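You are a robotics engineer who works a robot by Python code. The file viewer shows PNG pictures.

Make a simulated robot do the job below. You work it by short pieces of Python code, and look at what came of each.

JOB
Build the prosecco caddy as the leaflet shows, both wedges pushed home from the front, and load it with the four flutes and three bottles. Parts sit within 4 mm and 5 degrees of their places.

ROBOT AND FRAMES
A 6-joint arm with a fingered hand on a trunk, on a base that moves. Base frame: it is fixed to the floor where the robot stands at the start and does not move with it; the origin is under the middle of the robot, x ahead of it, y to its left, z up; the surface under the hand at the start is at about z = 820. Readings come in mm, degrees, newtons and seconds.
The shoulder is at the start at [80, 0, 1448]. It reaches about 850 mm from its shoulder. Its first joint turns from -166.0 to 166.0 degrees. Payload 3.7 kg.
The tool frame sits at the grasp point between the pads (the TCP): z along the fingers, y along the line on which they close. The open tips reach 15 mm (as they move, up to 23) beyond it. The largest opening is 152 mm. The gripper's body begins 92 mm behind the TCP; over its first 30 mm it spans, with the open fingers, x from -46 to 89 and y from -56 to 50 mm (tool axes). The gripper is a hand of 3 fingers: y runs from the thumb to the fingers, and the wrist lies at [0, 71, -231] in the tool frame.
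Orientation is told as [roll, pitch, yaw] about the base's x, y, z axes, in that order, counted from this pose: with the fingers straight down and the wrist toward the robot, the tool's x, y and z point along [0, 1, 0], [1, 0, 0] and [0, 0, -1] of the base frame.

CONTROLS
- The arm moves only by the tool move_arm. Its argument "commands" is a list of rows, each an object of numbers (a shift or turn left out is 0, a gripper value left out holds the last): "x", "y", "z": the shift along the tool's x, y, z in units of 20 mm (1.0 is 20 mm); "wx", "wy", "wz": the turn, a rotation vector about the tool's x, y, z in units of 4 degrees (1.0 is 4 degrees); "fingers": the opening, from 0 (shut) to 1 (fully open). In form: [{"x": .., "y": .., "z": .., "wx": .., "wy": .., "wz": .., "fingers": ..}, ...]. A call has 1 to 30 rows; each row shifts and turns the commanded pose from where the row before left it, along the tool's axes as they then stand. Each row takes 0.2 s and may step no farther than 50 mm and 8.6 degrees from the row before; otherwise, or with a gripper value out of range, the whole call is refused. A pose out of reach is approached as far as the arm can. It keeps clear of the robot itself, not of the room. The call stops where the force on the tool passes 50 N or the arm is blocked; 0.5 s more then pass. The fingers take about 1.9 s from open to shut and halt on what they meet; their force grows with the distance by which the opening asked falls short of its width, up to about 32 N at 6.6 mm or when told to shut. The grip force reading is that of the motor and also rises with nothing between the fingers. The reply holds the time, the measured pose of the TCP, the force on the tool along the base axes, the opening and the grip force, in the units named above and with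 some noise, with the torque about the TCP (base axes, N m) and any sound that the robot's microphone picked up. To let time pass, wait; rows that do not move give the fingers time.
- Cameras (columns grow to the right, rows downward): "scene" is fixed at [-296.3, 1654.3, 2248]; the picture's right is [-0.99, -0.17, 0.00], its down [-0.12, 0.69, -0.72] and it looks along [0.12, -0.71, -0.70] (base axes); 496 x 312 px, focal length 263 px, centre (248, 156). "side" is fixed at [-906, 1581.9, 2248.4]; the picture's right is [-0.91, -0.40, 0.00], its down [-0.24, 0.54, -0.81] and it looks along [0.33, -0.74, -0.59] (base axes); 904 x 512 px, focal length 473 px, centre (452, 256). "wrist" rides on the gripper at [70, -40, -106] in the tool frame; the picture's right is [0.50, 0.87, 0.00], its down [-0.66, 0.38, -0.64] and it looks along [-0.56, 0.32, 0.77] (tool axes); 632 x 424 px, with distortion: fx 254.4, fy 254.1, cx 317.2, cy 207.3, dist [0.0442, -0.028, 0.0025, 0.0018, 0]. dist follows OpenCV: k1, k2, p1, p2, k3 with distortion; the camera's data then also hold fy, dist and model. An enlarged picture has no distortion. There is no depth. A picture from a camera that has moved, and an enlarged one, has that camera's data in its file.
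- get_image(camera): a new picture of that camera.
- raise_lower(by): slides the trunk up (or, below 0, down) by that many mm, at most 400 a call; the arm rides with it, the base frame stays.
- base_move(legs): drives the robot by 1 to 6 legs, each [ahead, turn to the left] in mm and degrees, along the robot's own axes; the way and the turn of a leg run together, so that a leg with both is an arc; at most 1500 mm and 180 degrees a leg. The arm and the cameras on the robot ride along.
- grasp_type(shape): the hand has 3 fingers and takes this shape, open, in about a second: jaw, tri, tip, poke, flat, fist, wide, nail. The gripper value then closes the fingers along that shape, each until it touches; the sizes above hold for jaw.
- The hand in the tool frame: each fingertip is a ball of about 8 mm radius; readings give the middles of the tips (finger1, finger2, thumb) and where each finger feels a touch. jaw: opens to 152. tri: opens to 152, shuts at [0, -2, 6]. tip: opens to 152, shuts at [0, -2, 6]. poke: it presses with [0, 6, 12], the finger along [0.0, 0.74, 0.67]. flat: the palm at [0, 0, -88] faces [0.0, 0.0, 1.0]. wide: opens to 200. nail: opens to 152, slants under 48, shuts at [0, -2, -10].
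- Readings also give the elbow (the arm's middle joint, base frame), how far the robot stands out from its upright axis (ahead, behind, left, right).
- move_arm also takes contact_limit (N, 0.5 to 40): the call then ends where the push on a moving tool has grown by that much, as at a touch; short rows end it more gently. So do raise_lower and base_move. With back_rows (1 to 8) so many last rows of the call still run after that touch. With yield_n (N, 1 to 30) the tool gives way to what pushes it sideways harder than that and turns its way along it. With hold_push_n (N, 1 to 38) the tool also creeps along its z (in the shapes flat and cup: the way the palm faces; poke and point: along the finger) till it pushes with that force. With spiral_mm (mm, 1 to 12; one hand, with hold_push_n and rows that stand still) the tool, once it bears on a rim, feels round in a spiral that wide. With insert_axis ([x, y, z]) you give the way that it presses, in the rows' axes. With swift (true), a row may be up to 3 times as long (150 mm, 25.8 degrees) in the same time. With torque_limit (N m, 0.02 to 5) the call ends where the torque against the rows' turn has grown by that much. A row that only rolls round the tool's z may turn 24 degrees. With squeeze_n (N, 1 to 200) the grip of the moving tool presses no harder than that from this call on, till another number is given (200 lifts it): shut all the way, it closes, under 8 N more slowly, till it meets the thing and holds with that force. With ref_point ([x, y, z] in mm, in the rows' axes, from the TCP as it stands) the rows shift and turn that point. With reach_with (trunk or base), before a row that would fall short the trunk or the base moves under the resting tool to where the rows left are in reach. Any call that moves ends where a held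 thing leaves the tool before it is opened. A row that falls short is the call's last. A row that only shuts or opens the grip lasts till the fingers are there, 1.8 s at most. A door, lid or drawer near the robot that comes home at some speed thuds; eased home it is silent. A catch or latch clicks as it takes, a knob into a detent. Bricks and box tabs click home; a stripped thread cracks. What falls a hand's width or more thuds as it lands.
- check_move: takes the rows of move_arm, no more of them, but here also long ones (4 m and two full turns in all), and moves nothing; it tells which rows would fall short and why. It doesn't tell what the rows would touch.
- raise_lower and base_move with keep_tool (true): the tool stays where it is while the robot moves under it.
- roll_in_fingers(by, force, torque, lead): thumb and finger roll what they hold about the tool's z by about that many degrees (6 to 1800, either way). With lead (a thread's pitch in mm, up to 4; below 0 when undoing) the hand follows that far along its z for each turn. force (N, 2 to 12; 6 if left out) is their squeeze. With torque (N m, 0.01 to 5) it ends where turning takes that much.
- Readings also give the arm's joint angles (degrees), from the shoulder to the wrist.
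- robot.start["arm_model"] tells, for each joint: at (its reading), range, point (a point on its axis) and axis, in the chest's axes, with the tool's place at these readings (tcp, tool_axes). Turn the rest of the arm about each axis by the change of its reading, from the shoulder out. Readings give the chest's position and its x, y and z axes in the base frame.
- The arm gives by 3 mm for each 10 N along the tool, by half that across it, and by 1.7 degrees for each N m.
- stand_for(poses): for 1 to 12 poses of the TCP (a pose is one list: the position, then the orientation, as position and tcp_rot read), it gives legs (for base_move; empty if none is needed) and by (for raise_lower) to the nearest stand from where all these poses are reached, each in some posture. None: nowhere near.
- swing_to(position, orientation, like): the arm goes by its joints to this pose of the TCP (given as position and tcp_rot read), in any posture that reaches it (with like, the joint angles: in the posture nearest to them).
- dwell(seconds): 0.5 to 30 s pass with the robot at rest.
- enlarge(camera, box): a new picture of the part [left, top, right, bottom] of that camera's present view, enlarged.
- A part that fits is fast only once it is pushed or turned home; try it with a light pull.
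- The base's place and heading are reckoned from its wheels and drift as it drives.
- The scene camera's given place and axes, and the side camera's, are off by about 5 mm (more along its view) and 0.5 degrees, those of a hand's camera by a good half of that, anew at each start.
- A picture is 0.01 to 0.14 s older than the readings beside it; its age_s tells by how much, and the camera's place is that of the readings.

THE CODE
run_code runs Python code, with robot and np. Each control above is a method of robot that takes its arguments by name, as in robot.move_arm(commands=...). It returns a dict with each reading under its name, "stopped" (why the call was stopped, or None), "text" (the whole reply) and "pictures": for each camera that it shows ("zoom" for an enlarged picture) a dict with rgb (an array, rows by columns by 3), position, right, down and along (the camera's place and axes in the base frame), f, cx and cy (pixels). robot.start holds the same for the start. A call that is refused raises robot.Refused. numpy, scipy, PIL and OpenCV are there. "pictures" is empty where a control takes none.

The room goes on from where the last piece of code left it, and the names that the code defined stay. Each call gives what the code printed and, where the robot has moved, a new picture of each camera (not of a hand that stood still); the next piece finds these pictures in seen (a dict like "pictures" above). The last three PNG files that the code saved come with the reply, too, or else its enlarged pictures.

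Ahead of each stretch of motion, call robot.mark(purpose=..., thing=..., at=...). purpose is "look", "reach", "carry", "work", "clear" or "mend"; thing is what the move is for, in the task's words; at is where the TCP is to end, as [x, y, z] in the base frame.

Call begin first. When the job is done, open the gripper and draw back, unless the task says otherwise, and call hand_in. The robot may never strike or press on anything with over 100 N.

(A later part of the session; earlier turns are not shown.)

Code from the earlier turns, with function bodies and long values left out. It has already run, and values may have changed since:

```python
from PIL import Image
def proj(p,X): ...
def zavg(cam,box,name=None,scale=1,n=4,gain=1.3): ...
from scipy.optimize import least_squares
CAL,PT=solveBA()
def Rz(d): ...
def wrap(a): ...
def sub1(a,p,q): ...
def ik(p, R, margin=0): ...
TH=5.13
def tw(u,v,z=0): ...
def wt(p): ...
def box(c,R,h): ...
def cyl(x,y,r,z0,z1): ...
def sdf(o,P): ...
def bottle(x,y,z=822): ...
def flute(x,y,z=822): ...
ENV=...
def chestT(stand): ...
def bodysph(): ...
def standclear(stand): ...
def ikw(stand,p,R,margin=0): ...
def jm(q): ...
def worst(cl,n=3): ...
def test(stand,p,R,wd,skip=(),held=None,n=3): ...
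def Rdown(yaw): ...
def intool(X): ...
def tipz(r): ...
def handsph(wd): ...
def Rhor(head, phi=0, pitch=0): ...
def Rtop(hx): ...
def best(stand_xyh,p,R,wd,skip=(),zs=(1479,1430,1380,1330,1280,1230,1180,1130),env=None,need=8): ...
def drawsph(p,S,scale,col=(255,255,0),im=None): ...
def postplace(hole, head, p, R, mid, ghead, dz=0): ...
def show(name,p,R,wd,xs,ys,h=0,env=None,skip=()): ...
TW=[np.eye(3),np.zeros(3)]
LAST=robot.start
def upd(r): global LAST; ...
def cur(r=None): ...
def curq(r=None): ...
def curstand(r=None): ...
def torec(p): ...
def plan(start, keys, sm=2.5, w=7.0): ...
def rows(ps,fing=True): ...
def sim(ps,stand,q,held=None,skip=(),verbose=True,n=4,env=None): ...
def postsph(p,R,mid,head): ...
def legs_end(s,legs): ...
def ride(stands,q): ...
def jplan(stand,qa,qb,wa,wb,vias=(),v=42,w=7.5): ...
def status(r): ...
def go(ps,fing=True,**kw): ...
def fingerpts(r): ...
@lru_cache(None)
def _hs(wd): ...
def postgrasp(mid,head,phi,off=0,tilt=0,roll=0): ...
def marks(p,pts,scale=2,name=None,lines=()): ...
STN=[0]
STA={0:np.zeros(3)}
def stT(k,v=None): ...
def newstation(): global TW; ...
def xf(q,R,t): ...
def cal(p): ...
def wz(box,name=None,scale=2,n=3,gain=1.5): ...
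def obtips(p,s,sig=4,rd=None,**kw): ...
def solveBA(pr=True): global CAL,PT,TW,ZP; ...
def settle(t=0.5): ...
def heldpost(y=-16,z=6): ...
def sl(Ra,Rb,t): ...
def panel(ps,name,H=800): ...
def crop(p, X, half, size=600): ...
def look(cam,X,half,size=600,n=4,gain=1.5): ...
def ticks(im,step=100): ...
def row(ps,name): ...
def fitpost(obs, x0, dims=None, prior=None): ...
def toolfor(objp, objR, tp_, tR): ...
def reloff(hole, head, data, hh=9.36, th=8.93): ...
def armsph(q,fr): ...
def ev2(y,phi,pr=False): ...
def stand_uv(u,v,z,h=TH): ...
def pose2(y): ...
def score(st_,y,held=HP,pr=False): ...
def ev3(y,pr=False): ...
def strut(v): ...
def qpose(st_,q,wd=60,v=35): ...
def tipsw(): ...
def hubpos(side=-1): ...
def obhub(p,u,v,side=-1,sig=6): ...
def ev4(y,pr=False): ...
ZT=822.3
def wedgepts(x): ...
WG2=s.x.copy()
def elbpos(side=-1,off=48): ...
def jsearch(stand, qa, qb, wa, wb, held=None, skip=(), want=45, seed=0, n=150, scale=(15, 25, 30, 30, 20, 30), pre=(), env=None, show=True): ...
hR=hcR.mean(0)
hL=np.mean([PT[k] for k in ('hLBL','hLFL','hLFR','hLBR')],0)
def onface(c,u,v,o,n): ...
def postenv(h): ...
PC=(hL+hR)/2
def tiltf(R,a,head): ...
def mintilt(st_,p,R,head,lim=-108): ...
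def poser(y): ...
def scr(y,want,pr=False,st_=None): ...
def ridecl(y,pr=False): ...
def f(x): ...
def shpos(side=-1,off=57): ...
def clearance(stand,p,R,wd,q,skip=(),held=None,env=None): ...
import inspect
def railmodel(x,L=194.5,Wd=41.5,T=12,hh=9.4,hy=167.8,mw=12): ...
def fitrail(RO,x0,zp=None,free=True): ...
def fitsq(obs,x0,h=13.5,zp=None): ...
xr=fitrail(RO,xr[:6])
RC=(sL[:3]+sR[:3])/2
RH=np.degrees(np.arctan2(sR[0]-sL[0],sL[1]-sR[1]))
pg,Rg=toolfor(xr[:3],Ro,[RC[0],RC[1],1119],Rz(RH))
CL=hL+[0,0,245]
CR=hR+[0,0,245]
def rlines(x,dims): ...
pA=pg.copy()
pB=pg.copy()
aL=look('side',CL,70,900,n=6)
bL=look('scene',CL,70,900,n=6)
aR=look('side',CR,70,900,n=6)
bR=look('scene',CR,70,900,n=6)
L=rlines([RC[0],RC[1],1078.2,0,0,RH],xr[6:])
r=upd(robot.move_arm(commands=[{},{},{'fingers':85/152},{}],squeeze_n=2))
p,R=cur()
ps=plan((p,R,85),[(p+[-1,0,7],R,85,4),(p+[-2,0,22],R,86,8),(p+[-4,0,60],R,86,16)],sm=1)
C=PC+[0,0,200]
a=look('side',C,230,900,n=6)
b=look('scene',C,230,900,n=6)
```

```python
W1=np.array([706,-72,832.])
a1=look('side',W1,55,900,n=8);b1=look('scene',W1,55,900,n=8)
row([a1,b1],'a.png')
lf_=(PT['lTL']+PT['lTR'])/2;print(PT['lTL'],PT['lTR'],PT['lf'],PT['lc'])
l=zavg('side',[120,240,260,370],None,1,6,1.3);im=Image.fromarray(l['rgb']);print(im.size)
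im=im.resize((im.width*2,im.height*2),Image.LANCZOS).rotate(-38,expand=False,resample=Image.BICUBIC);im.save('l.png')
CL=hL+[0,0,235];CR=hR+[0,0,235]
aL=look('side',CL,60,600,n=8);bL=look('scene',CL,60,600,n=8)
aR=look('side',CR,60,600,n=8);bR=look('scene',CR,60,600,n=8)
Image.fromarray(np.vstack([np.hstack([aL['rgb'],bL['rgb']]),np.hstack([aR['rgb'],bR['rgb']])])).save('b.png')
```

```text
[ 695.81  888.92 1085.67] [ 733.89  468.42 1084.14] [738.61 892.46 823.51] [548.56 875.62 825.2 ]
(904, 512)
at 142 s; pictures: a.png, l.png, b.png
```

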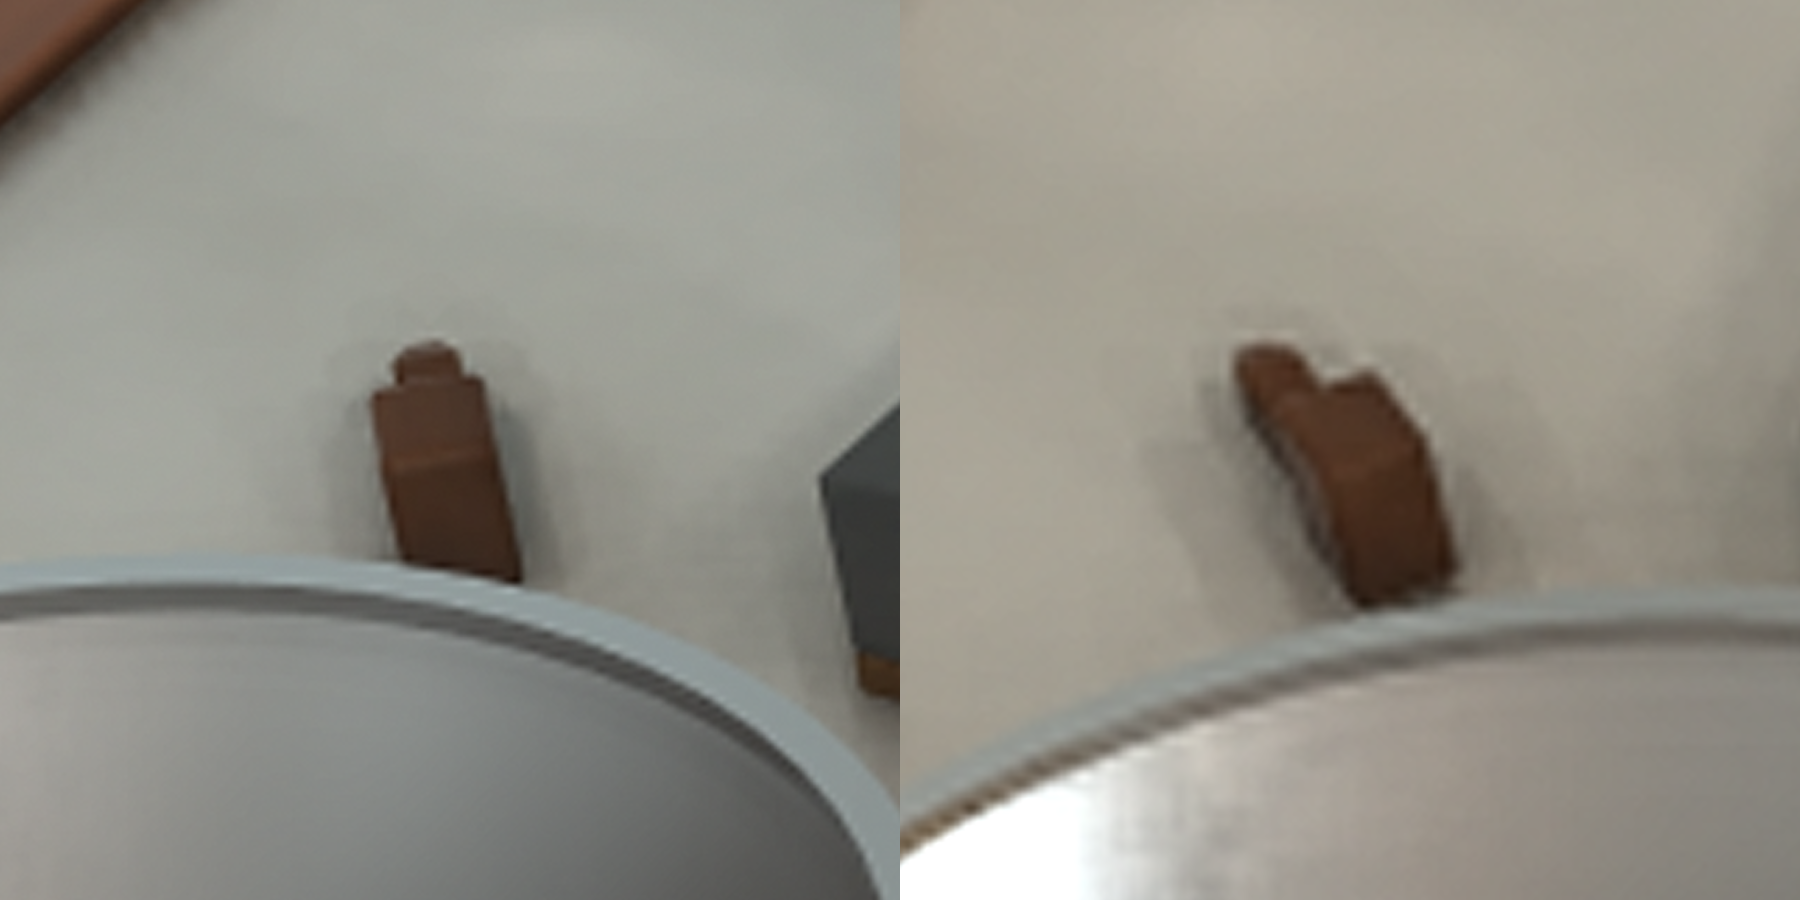

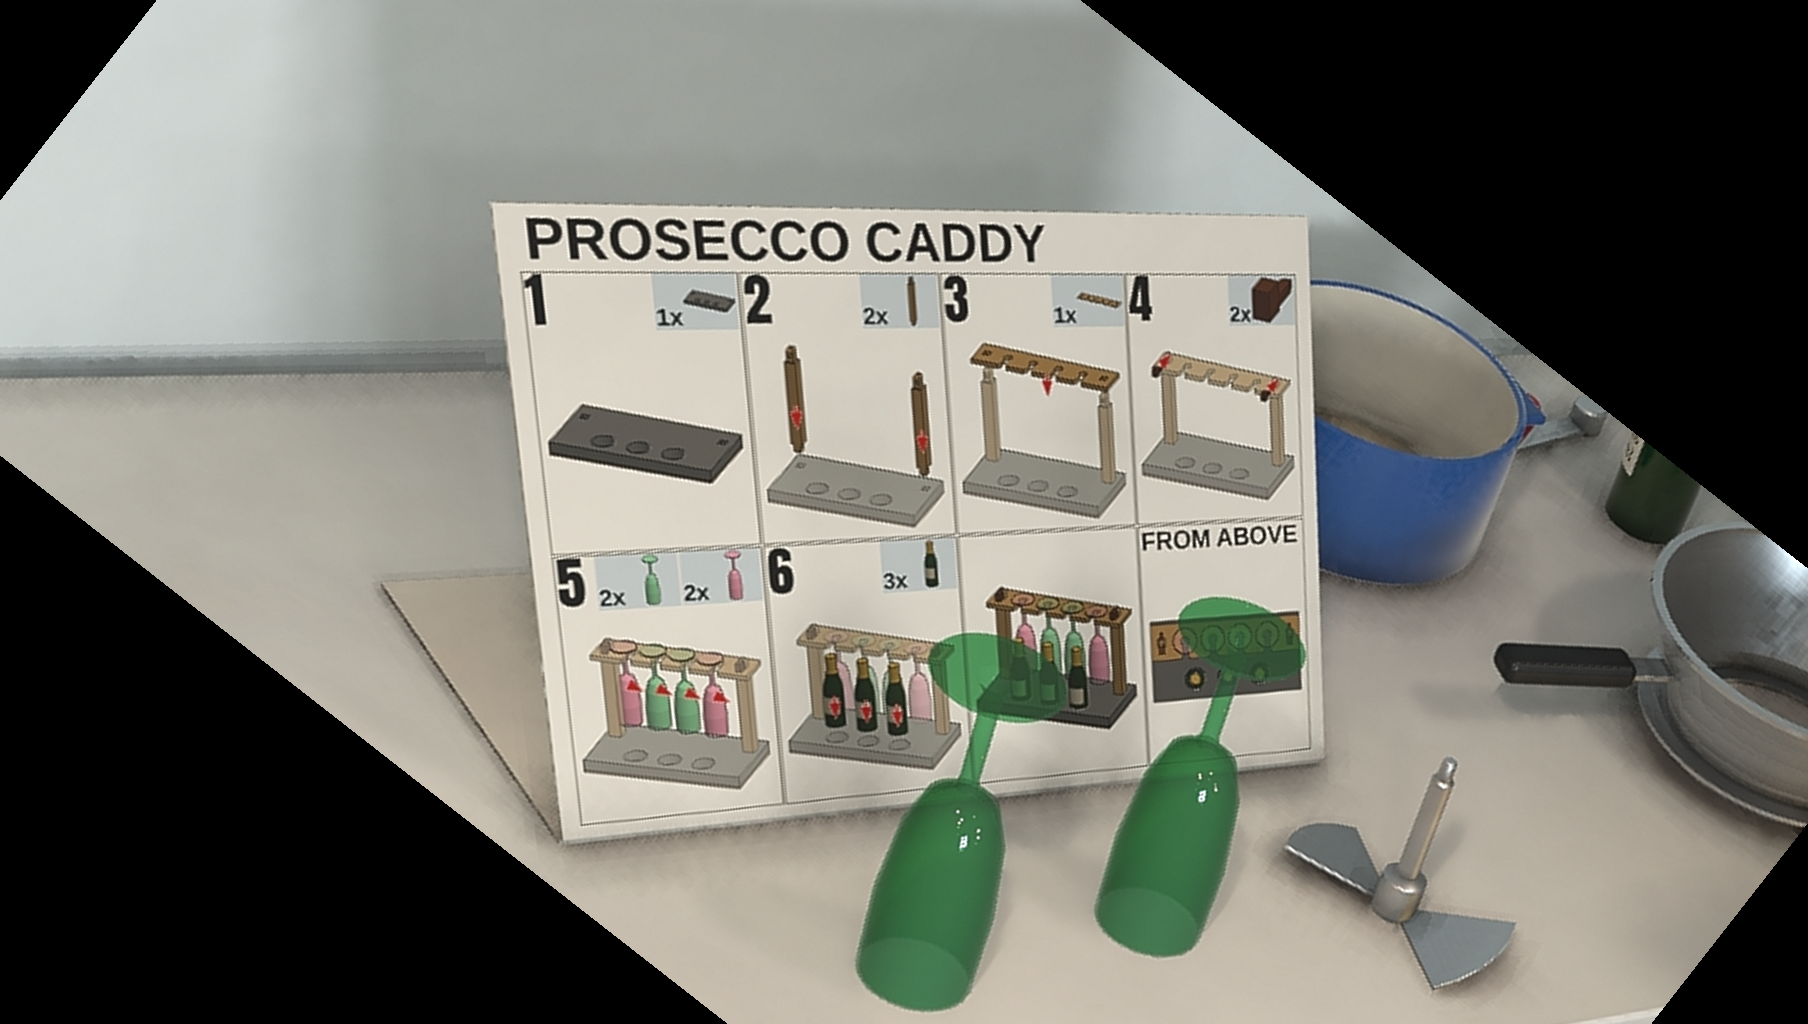

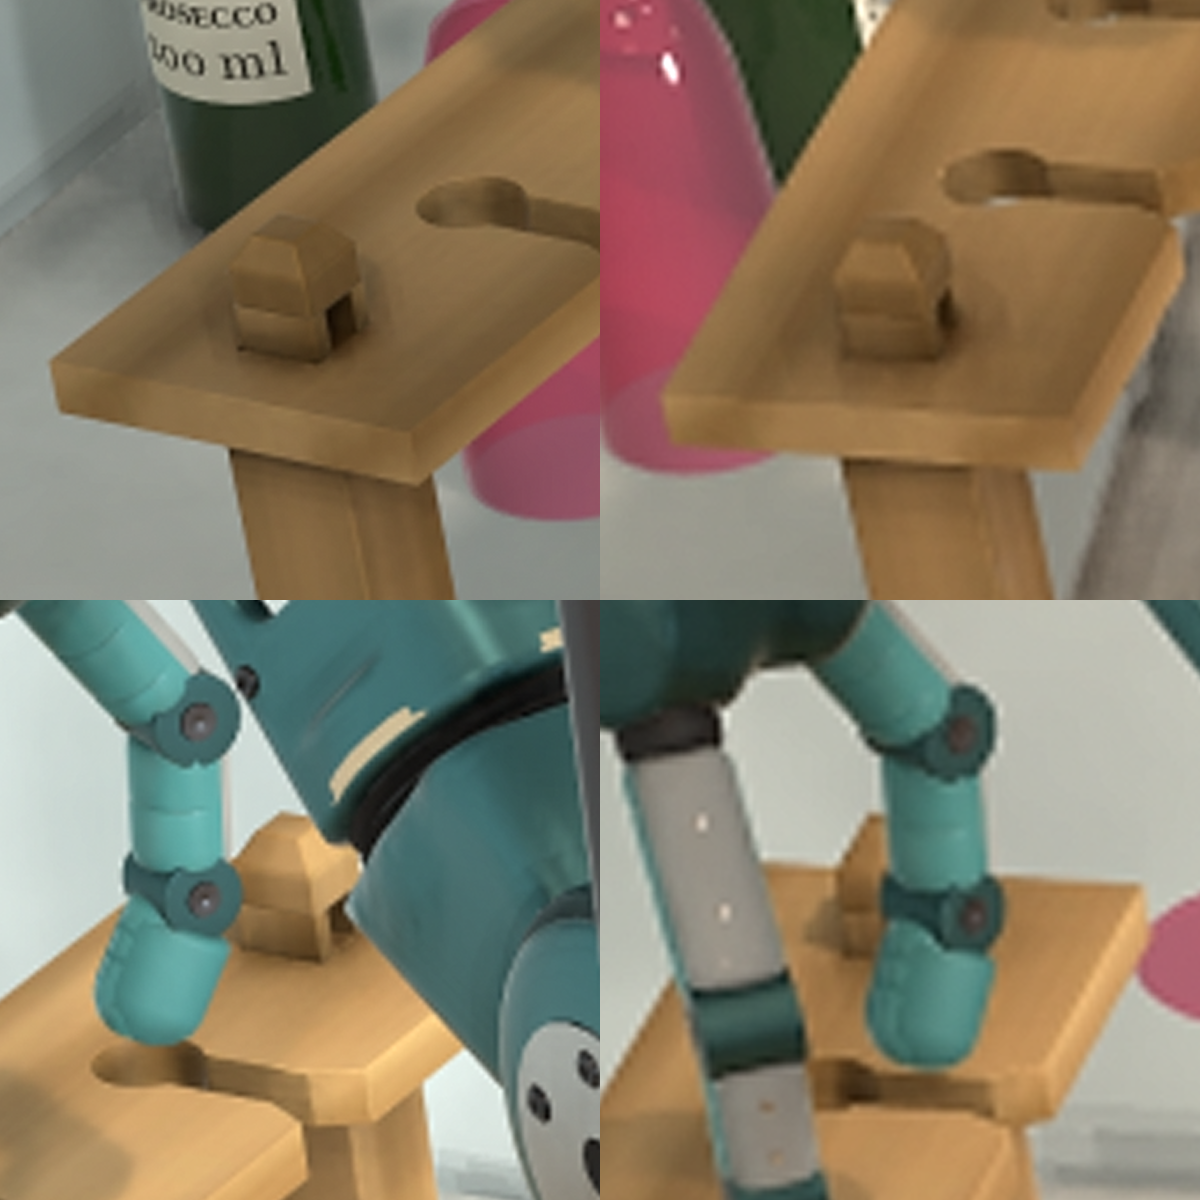

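```python
print(WG2,ZT)
WD=WG2[3:]
def fitwedge(obs,x0):
    def res(x):
        M=wedgepts(np.r_[x,WD]);return np.concatenate([(proj(cal(p),M[k])-uv)/3 for p,d in obs for k,uv in d.items()])
    s=least_squares(res,x0,loss='soft_l1');print(np.round(s.fun,1));return np.r_[s.x,WD]
WG1=fitwedge([(a1,dict(ftb=(385,470),ntb=(497,453),ftf=(372,397),ntf=(481,376))),(b1,dict(ntb=(525,443),ntf=(470,372),nbb=(556,568)))],[706,-70,-47]);print(WG1)
def wlines(x,M=None):
    # wire model; x=(x,y,heading,dims) or pose M=(R,o)
    hl_,hw,hh,tl,tw_,th,tp,tz0,tz1,ty=WD
    R,o=M if M is not None else (Rz(x[2]),np.array([x[0],x[1],ZT]))
    L=[]
    for z in (0,hh): L.append([(0,-hw,z),(0,hw,z),(-hl_,hw,z),(-hl_,-hw,z),(0,-hw,z)])
    for a in (0,-hl_):
        for b in (-hw,hw): L.append([(a,b,0),(a,b,hh)])
    for z,z2 in ((0,tz0),(th,tz1)): L.append([(0,-tw_,z),(tl,-tw_,z),(tl+tp,-ty,z2),(tl+tp,ty,z2),(tl,tw_,z),(0,tw_,z)])
    return [np.array(l)@R.T+o for l in L]
row([marks(a1,{},1,lines=wlines(WG1)),marks(b1,{},1,lines=wlines(WG1))],'a.png')
ww=look('wrist',W1,60,900,n=6);row([ww['rgb'],marks(ww,{},1,lines=wlines(WG1))],'b.png')
```

```text
[835.62 637.38 209.12  17.85   6.18  21.09  26.64   3.84   8.01   7.     1.47   5.7    2.  ] 822.3
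[ 0.  -0.5 -2.4 -1.2 -0.8 -1.4 -2.4 -0.7  1.8  0.6  1.2 -0.3  3.2  5.2]
[705.6  -69.38 -46.12  17.85   6.18  21.09  26.64   3.84   8.01   7.     1.47   5.7    2.  ]
at 142 s; pictures: a.png, b.png
```

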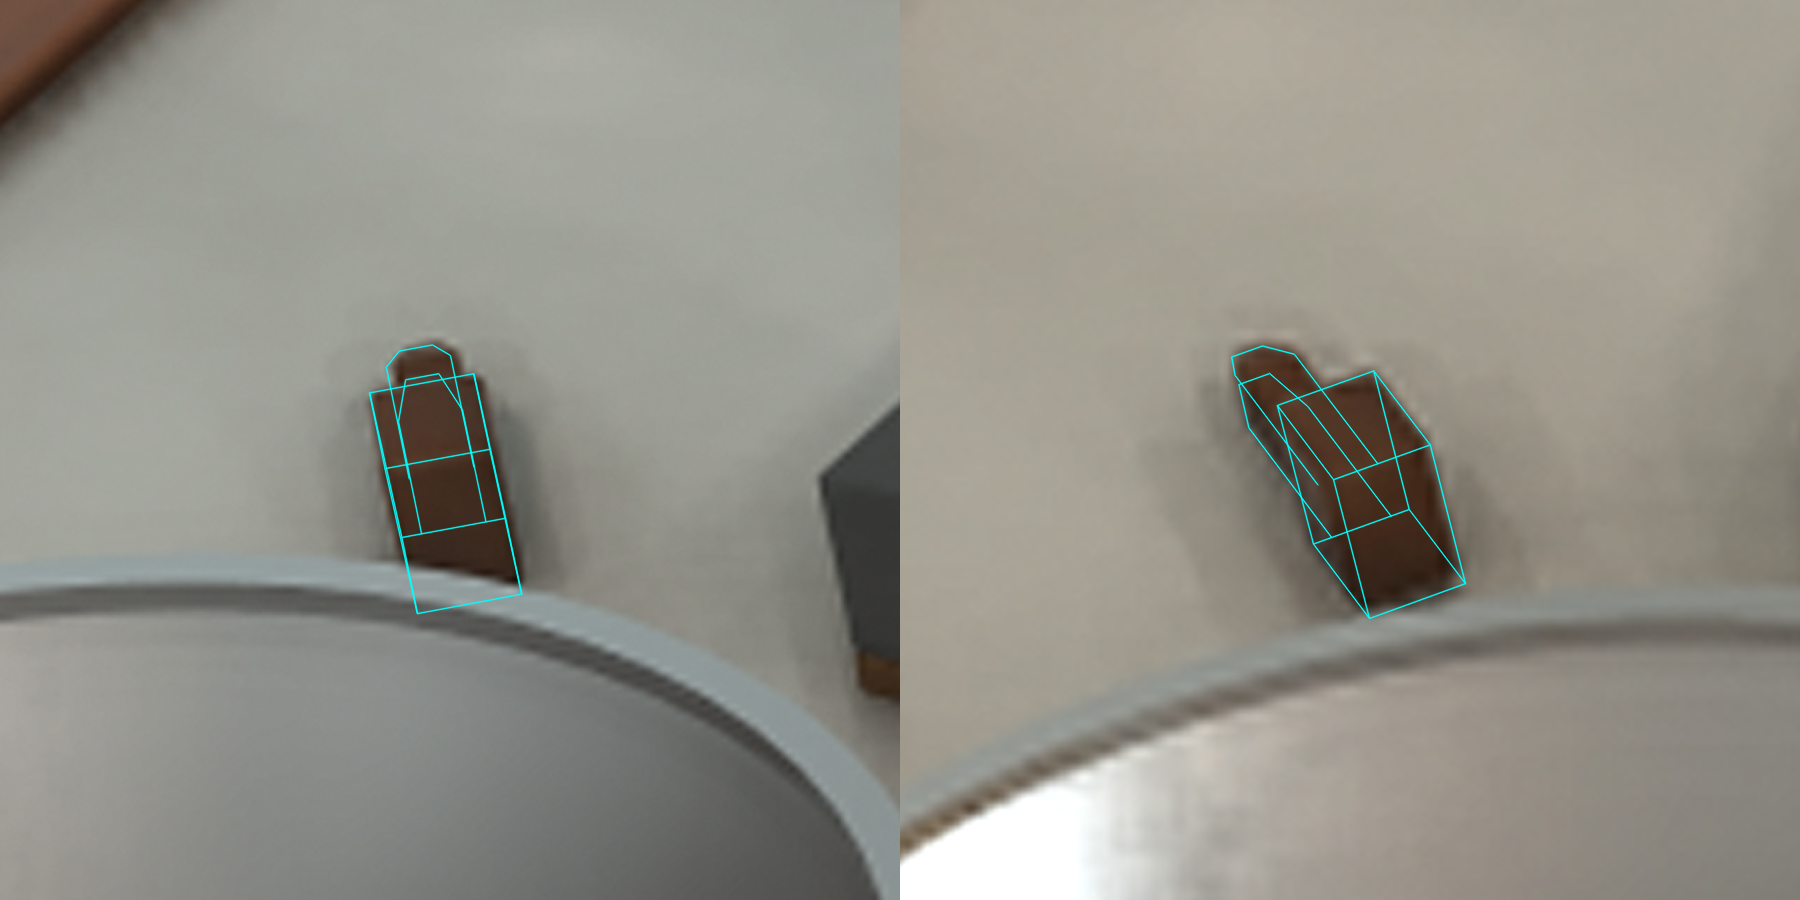

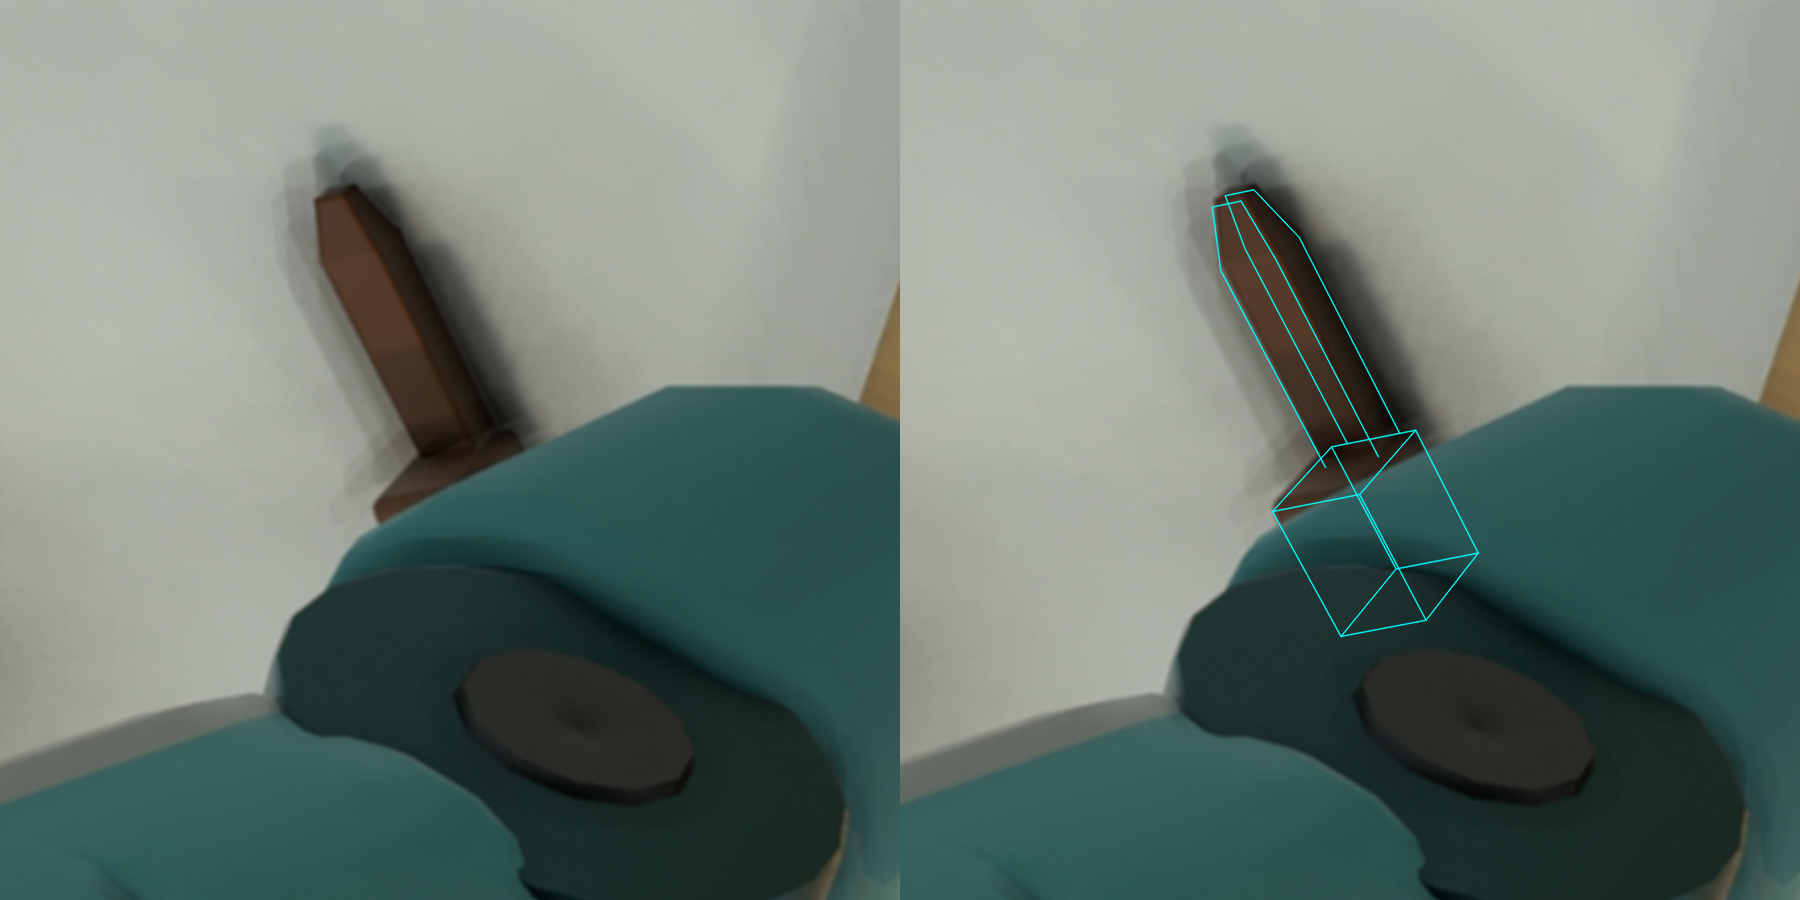

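```python
RO=[(aL,dict(tBL=(51,363),bBL=(59,411),tFL=(410,434),bFL=(418,485))),(bL,dict(tBL=(62,398),bBL=(69,443),tFL=(471,421),bFL=(479,470))),
    (aR,dict(m4rt=(367,470),m4rb=(373,521),m4lt=(301,524))),(bR,dict(tFR=(541,286),bFR=(548,336),m4rt=(449,468),m4rb=(455,521)))]
xs=fitrail(RO,[602,-258,1079,0,0,3.3],zp=(1078.7,.3));print(xs)
RCt=xs[:3].copy();RHd=xs[5]
def rl(x,y,z=0): return RCt+Rz(RHd)@[x,y,z]
def setrail():
    ENV['rail']=[box(rl(0,0,-6),Rz(RHd),[41.6,195,6])]
    ENV['tenL']=[box(rl(0,167.7,12.5),Rz(RHd),[9,9,12.5])];ENV['tenR']=[box(rl(0,-167.7,12.5),Rz(RHd),[9,9,12.5])]
    ENV['postL']=[box(rl(0,167.7,-119),Rz(RHd),[14,14,107])];ENV['postR']=[box(rl(0,-167.7,-119),Rz(RHd),[14,14,107])]
setrail()
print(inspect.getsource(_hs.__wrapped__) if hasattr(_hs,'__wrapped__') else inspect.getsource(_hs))
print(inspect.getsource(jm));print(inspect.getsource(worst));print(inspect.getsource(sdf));print(JLIM if 'JLIM' in globals() else [j['range'] for j in robot.start['arm_model']['joints']] if 'joints' in robot.start['arm_model'] else robot.start['arm_model'])
print(ENV['leaflet'],ENV['mill'],ENV['rests'])
```

```text
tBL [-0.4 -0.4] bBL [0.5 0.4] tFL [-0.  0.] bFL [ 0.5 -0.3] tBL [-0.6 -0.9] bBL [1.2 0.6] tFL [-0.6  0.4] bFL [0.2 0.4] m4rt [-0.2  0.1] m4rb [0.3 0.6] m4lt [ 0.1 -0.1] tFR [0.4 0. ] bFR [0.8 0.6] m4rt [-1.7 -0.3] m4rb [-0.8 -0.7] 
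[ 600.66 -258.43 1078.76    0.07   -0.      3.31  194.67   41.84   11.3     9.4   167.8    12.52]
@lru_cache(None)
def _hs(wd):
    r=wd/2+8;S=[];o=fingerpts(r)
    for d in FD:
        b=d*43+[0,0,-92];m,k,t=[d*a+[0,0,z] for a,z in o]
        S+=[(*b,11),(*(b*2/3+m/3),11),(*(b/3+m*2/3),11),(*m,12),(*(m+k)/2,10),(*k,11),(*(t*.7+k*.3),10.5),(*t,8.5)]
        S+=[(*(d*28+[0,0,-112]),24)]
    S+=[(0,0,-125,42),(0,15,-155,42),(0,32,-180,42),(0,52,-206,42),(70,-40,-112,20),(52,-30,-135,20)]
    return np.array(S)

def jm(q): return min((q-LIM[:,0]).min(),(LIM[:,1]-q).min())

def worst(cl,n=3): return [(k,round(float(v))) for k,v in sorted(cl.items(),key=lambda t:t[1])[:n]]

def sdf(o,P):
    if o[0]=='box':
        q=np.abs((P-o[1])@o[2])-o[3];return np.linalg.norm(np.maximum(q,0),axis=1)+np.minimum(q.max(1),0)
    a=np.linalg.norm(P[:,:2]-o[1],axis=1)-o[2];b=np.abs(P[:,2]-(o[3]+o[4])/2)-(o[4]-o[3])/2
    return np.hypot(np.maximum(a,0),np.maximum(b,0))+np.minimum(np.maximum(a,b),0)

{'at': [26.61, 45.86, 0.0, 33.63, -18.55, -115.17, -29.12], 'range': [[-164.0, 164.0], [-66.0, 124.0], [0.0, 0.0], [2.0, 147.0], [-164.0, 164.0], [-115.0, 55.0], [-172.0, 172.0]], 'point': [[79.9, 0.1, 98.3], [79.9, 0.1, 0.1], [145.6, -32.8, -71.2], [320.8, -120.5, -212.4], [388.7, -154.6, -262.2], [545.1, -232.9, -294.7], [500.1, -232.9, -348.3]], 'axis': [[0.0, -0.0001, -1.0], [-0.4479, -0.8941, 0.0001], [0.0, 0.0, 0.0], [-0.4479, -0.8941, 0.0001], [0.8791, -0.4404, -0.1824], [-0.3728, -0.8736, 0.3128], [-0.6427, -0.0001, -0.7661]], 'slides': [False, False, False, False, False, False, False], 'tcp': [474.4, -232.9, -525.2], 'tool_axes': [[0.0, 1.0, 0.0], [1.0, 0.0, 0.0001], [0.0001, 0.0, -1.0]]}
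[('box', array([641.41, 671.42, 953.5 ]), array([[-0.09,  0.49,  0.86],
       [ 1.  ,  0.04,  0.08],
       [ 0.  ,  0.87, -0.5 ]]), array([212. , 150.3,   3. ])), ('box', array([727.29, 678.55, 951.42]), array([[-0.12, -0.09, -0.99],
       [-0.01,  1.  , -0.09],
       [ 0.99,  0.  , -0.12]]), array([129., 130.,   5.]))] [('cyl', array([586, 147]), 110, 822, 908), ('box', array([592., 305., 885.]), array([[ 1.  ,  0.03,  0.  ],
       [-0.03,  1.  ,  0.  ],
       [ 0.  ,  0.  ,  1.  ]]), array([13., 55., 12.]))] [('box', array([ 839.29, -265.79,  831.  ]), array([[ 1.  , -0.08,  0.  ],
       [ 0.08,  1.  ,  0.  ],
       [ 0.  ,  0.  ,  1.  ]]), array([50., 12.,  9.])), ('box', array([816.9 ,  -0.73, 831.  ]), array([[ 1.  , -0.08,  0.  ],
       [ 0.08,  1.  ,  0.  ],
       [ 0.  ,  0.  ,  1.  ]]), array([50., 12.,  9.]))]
at 142 s; pictures: none, as the robot has not moved
```

```python
GD=3.0;GZ=19.0
def wgrip(o,head,which='f1'):
    # o = head-front-face bottom centre
    off={'f1':120,'th':0,'f2':240}[which]
    return np.asarray(o,float)+Rz(head)@[-17.85+GD,0,GZ],Rdown(head+off)
pw1,Rw1=wgrip([WG1[0],WG1[1],ZT],-46.5)
def wins(side,gap,which='f1'): return wgrip(rl(-9-gap,167.7*side,0.3),RHd,which)
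def best(stand,p,R,wd,skip=(),held=None,near=None):
    s=ikw(stand,p,R)
    if not s: return None
    if near is not None: q=min(s,key=lambda a:np.abs(a-near).max())
    else: q=max(s,key=lambda a:min(jm(a),20)-0.1*abs(a[3]))
    cl=clearance(stand,np.asarray(p,float),R,wd,q,skip,held);k=min(cl,key=cl.get)
    return q,jm(q),cl[k],k
sk=(('table','fing'),('wedge1','fing'),('rail','fing'),('tenL','fing'),('tenR','fing'),('postL','fing'),('postR','fing'))
for su in (-120,-60,0,50):
  for y in (-150,-50,50,150,250):
    v=(y+795)/np.cos(np.radians(TH));s=stand_uv(su,v,1474.7,20)
    out=[]
    for p,R in ((pw1,Rw1),(pw1+[0,0,290],Rw1),wins(1,40),wins(-1,40)):
        b=best(s,p,R,40,sk);out.append('--' if b is None else f'{b[1]:.0f}/{b[2]:.0f}{b[3][0][:5]}')
    print(su,y,np.round(s[:2]),round(standclear(s)),out)
```

```text
-120 -150 [ 221. -188.] 243 ['20/-7postL', '--', '--', '--']
-120 -50 [212. -88.] 243 ['26/-7postL', '--', '--', '--']
-120 50 [203.  12.] 243 ['35/-7postL', '--', '4/69colum', '--']
-120 150 [194. 112.] 243 ['--', '--', '3/69colum', '1/69colum']
-120 250 [185. 212.] 243 ['--', '9/69colum', '--', '--']
-60 -150 [ 281. -183.] 183 ['12/-20tenL', '--', '--', '--']
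-60 -50 [272. -83.] 183 ['18/-7postL', '--', '--', '--']
-60 50 [263.  17.] 183 ['27/-7postL', '--', '--', '1/69colum']
-60 150 [254. 117.] 183 ['39/-7postL', '--', '--', '7/69colum']
-60 250 [245. 217.] 183 ['--', '5/69colum', '--', '--']
0 -150 [ 341. -177.] 123 ['6/-35rail', '--', '--', '--']
0 -50 [332. -77.] 123 ['14/-7postL', '--', '--', '3/69colum']
0 50 [323.  23.] 123 ['25/-7postL', '--', '--', '7/69colum']
0 150 [314. 123.] 123 ['37/-7postL', '--', '--', '12/69colum']
0 250 [305. 223.] 123 ['48/-7postL', '2/69colum', '0/69colum', '--']
50 -150 [ 391. -173.] 73 ['2/-41rail', '--', '--', '5/38rail']
50 -50 [382. -73.] 73 ['12/-8rail', '--', '--', '8/50rail']
50 50 [373.  27.] 73 ['25/-7postL', '--', '--', '12/66colum']
50 150 [364. 127.] 73 ['38/-7postL', '--', '--', '17/66colum']
50 250 [355. 227.] 73 ['49/-7postL', '1/69colum', '6/69colum', '--']
at 142 s; pictures: none, as the robot has not moved
```

```python
def wgripA(o,head,off=90,hz=14.5,side=3.0):
    # head centre between the tips; TCP 3 mm toward the two edge fingers
    s=1 if off%120==90 else -1
    return np.asarray(o,float)+Rz(head)@[-8.9,s*side,hz+6],Rdown(head+off)
pw1,Rw1=wgripA([WG1[0],WG1[1],ZT],-46.5)
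for su,y in [(-60,60),(-60,120),(-30,60),(-30,120),(-30,170),(0,60),(0,120),(0,170),(30,120)]:
    v=(y+795)/np.cos(np.radians(TH));s=stand_uv(su,v,1474.7,45)
    out=[]
    for p,R in ((pw1,Rw1),(pw1+[0,0,100],Rw1),wgripA(rl(-49,-167.7,.3),RHd),wgripA(rl(-49,-167.7,50),RHd),wins(-1,20),wins(-1,0)):
        b=best(s,p,R,40,sk);out.append('--' if b is None else f'{b[1]:.0f}/{b[2]:.0f}{b[3][0][:5]}({b[0][5]:.0f})')
    print(su,y,np.round(s[:2]),round(standclear(s)),out)
```

```text
-60 60 [281.  -2.] 124 ['17/20plate(-50)', '--', '12/52colum(-160)', '10/52colum(-162)', '-0/45colum(172)', '--']
-60 120 [276.  58.] 124 ['25/20plate(-54)', '2/2rail(-70)', '12/47colum(-160)', '10/49colum(-162)', '3/40colum(169)', '1/46colum(171)']
-30 60 [311.   1.] 94 ['14/20plate(-54)', '--', '9/45colum(-163)', '7/44colum(-165)', '3/37colum(169)', '1/42colum(171)']
-30 120 [305.  61.] 94 ['20/20plate(-59)', '0/2rail(-74)', '9/38colum(-163)', '7/39colum(-165)', '6/31colum(166)', '4/37colum(168)']
-30 170 [301. 111.] 94 ['28/20plate(-60)', '6/2rail(-77)', '10/38colum(-162)', '8/39colum(-164)', '9/31colum(163)', '7/38colum(165)']
0 60 [341.   3.] 64 ['12/20plate(-56)', '--', '5/36colum(-167)', '4/35colum(-168)', '5/27colum(167)', '4/35colum(168)']
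0 120 [335.  63.] 64 ['18/20plate(-62)', '--', '6/29colum(-166)', '4/29colum(-168)', '8/22colum(164)', '7/28colum(165)']
0 170 [331. 113.] 64 ['25/20plate(-65)', '5/2rail(-81)', '6/28colum(-166)', '5/29colum(-167)', '12/21colum(160)', '10/28colum(162)']
30 120 [365.  66.] 34 ['17/20plate(-66)', '--', '2/21colum(-170)', '1/20colum(-171)', '11/13colum(161)', '9/19colum(163)']
at 142 s; pictures: none, as the robot has not moved
```

```python
def solvelegs(s0,s1,form,x0):
    def res(x):
        e=legs_end(s0,form(x))[-1];return [e[0]-s1[0],e[1]-s1[1],(e[2]-s1[2])*5]
    s=least_squares(res,x0);return [[round(float(a),1) for a in l] for l in form(s.x)]
s0=curstand();p,R=cur()
SA=stand_uv(-45,(160+795)/np.cos(np.radians(TH)),1474.7,38);print(SA)
lg=solvelegs(s0,SA,lambda x:[[0,x[0]],[x[1],x[2]]],[70,200,30]);print(lg)
sts=legs_end(s0,lg)
print(min(standclear(s) for s in sts))
r_=sim([(p,R,86)]*len(sts),sts,curq());print(None if r_ is None else np.round(r_['qs'][::3]))
for nm,(pp,RR) in dict(pick=(pw1,Rw1),ins=wgripA(rl(-49,-167.7,.3),RHd),insup=wgripA(rl(-49,-167.7,50),RHd),ins2=wgripA(rl(-29,-167.7,0),RHd),push=(rl(-36,-167.7+25,17),Rdown(RHd+90))).items():
    print(nm);test(SA,pp,RR,36,sk)
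```

```text
(np.float64(280.4038697822259), np.float64(106.72337049967126), 38, 1474.7)
[[0.0, 88.6], [237.9, 15.4]]
128.44063170192152
  rows 20 max step 8 jm 4 min|q5| 97 q0 [-36.  34.  99.  17. -97. 161.] q1 [ 106.   37.   95.   40. -111.  131.]
   [('rail/fing', 42, 0), ('column/arm', 57, 20), ('tenL/fing', 110, 0), ('tenR/fing', 115, 0)]
[[ -36.   34.   99.   17.  -97.  161.]
 [ -15.   33.  102.   19.  -99.  159.]
 [   6.   33.  102.   21. -100.  157.]
 [  27.   34.  100.   23. -100.  154.]
 [  47.   36.   96.   24.  -99.  152.]
 [  67.   36.   97.   28. -101.  148.]
 [  91.   34.  100.   36. -109.  139.]]
pick
   [ 60.  33.  34. -36. -87. -57.] jm 29 [(('plate', 'fing'), 20), (('postL', 'hand'), 24), (('rail', 'arm'), 48)]
   [-120.  -63.   34.  136.  -57.  -31.] jm 3 [(('plate', 'fing'), 20), (('postL', 'hand'), 24), (('rests', 'fing'), 53)]
ins
   [ 106.   52.   54.  -13.  -68. -161.] jm 11 [(('column', 'arm'), 58), (('pink2', 'fing'), 86), (('tenR', 'hand'), 87)]
insup
   [ 106.   54.   60.  -12.  -76. -163.] jm 9 [(('column', 'arm'), 57), (('pink2', 'fing'), 129), (('tenR', 'hand'), 135)]
ins2
   [ 104.   54.   51.  -14.  -67. -158.] jm 14 [(('column', 'arm'), 61), (('tenR', 'hand'), 82), (('pink2', 'fing'), 85)]
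push
   [ 103.   49.   60.  -14.  -71. -159.] jm 13 [(('column', 'arm'), 64), (('tenR', 'hand'), 79), (('pink2', 'fing'), 96)]
at 142 s; pictures: none, as the robot has not moved
```

```python
robot.mark(purpose='reach',thing='wedge',at=torec(pw1))
r=upd(robot.base_move(legs=lg,keep_tool=True));status(r);settle();newstation()
w1=wz([0,0,632,424],None,n=4)
PT['w1h']=np.array([*WG1[:2],ZT])
M=railmodel(xs[:6],*xs[6:]);pts={k:M[k] for k in ('k1','k2','k3','tBL','tFL')};pts.update({k:PT[k] for k in ('btA','wL','wM')})
marks(w1,pts,2,'w.png',lines=rlines(xs[:6],xs[6:])+wlines(WG1))
```

```text
stop: None | p [ 580.2 -247.4 1135.9] rot [  -0.4   -0.9 -175.3] w 86.2 g 0.1 F [0.5, 0.2, -0.2] T [0.0, 0.02, 0.02] q [ 107.   38.   92.   40. -110.  130.] stand [ 270.   114.    40.8 1474.3]
stop: None | p [ 579.7 -247.8 1136. ] rot [  -0.4   -0.9 -175.4] w 86.2 g 0.1 F [-0.3, -0.4, 0.2] T [0.0, 0.01, 0.02] q [ 107.   38.   92.   40. -110.  130.] stand [ 269.7  113.8   40.8 1474.3]
at 160 s; pictures: scene, wrist, side, w.png
```

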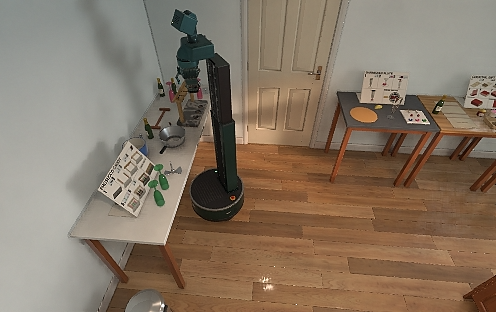

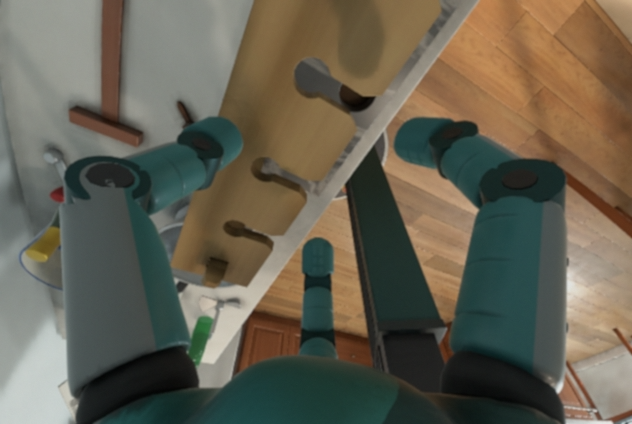

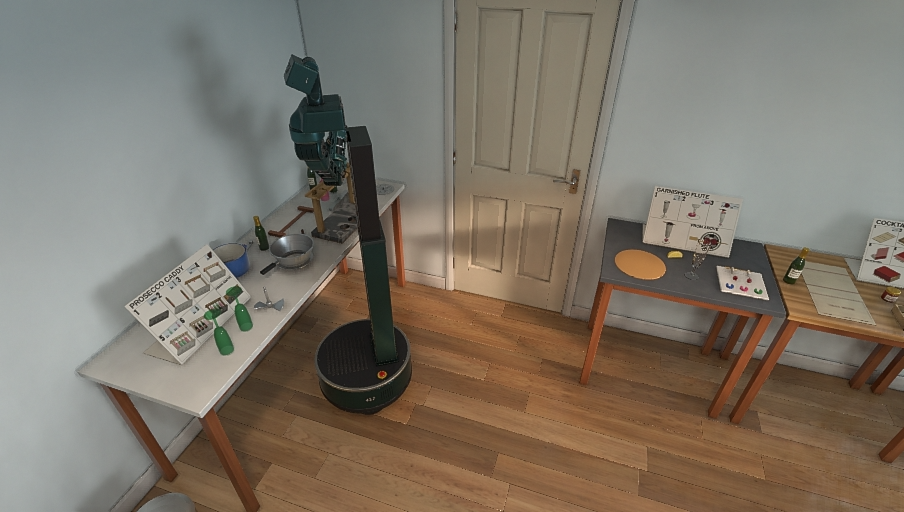

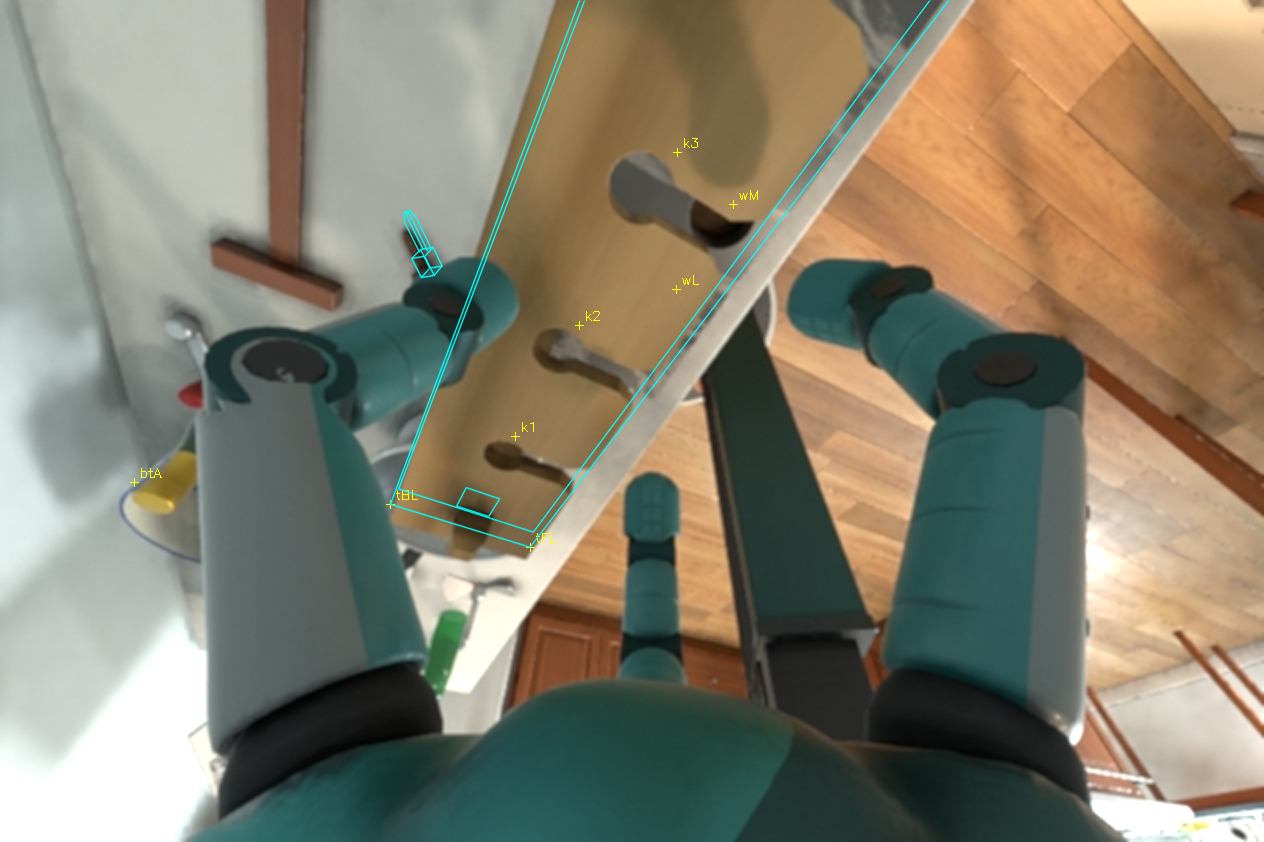

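```python
def loc(obs,prior=(50,50,5),show=True):
    # obs: (pic,X,u,v,sigma px) for wrist pictures of the present station
    global TW
    k=STN[0];x0=STA[k].copy()
    def res(x):
        STA[k]=x;return np.concatenate([(proj(cal(p),np.asarray(X,float))-[u,v])/s for p,X,u,v,s in obs]+[(x-x0)/prior])
    s=least_squares(res,x0,loss='soft_l1');STA[k]=s.x;TW=list(stT(k))
    if show: print('res',np.round(s.fun[:-3],1),'\nshift',np.round(s.x-x0,2),'stand',np.round(curstand(),1),'tcp',np.round(cur()[0],1))
RM=railmodel(xs[:6],*xs[6:])
w2=wz([150,130,410,304],'w.png',scale=3,n=5)
w3=wz([260,0,500,161],'w2.png',scale=3,n=5)
```

```text
at 160 s; pictures: w.png, w2.png
```

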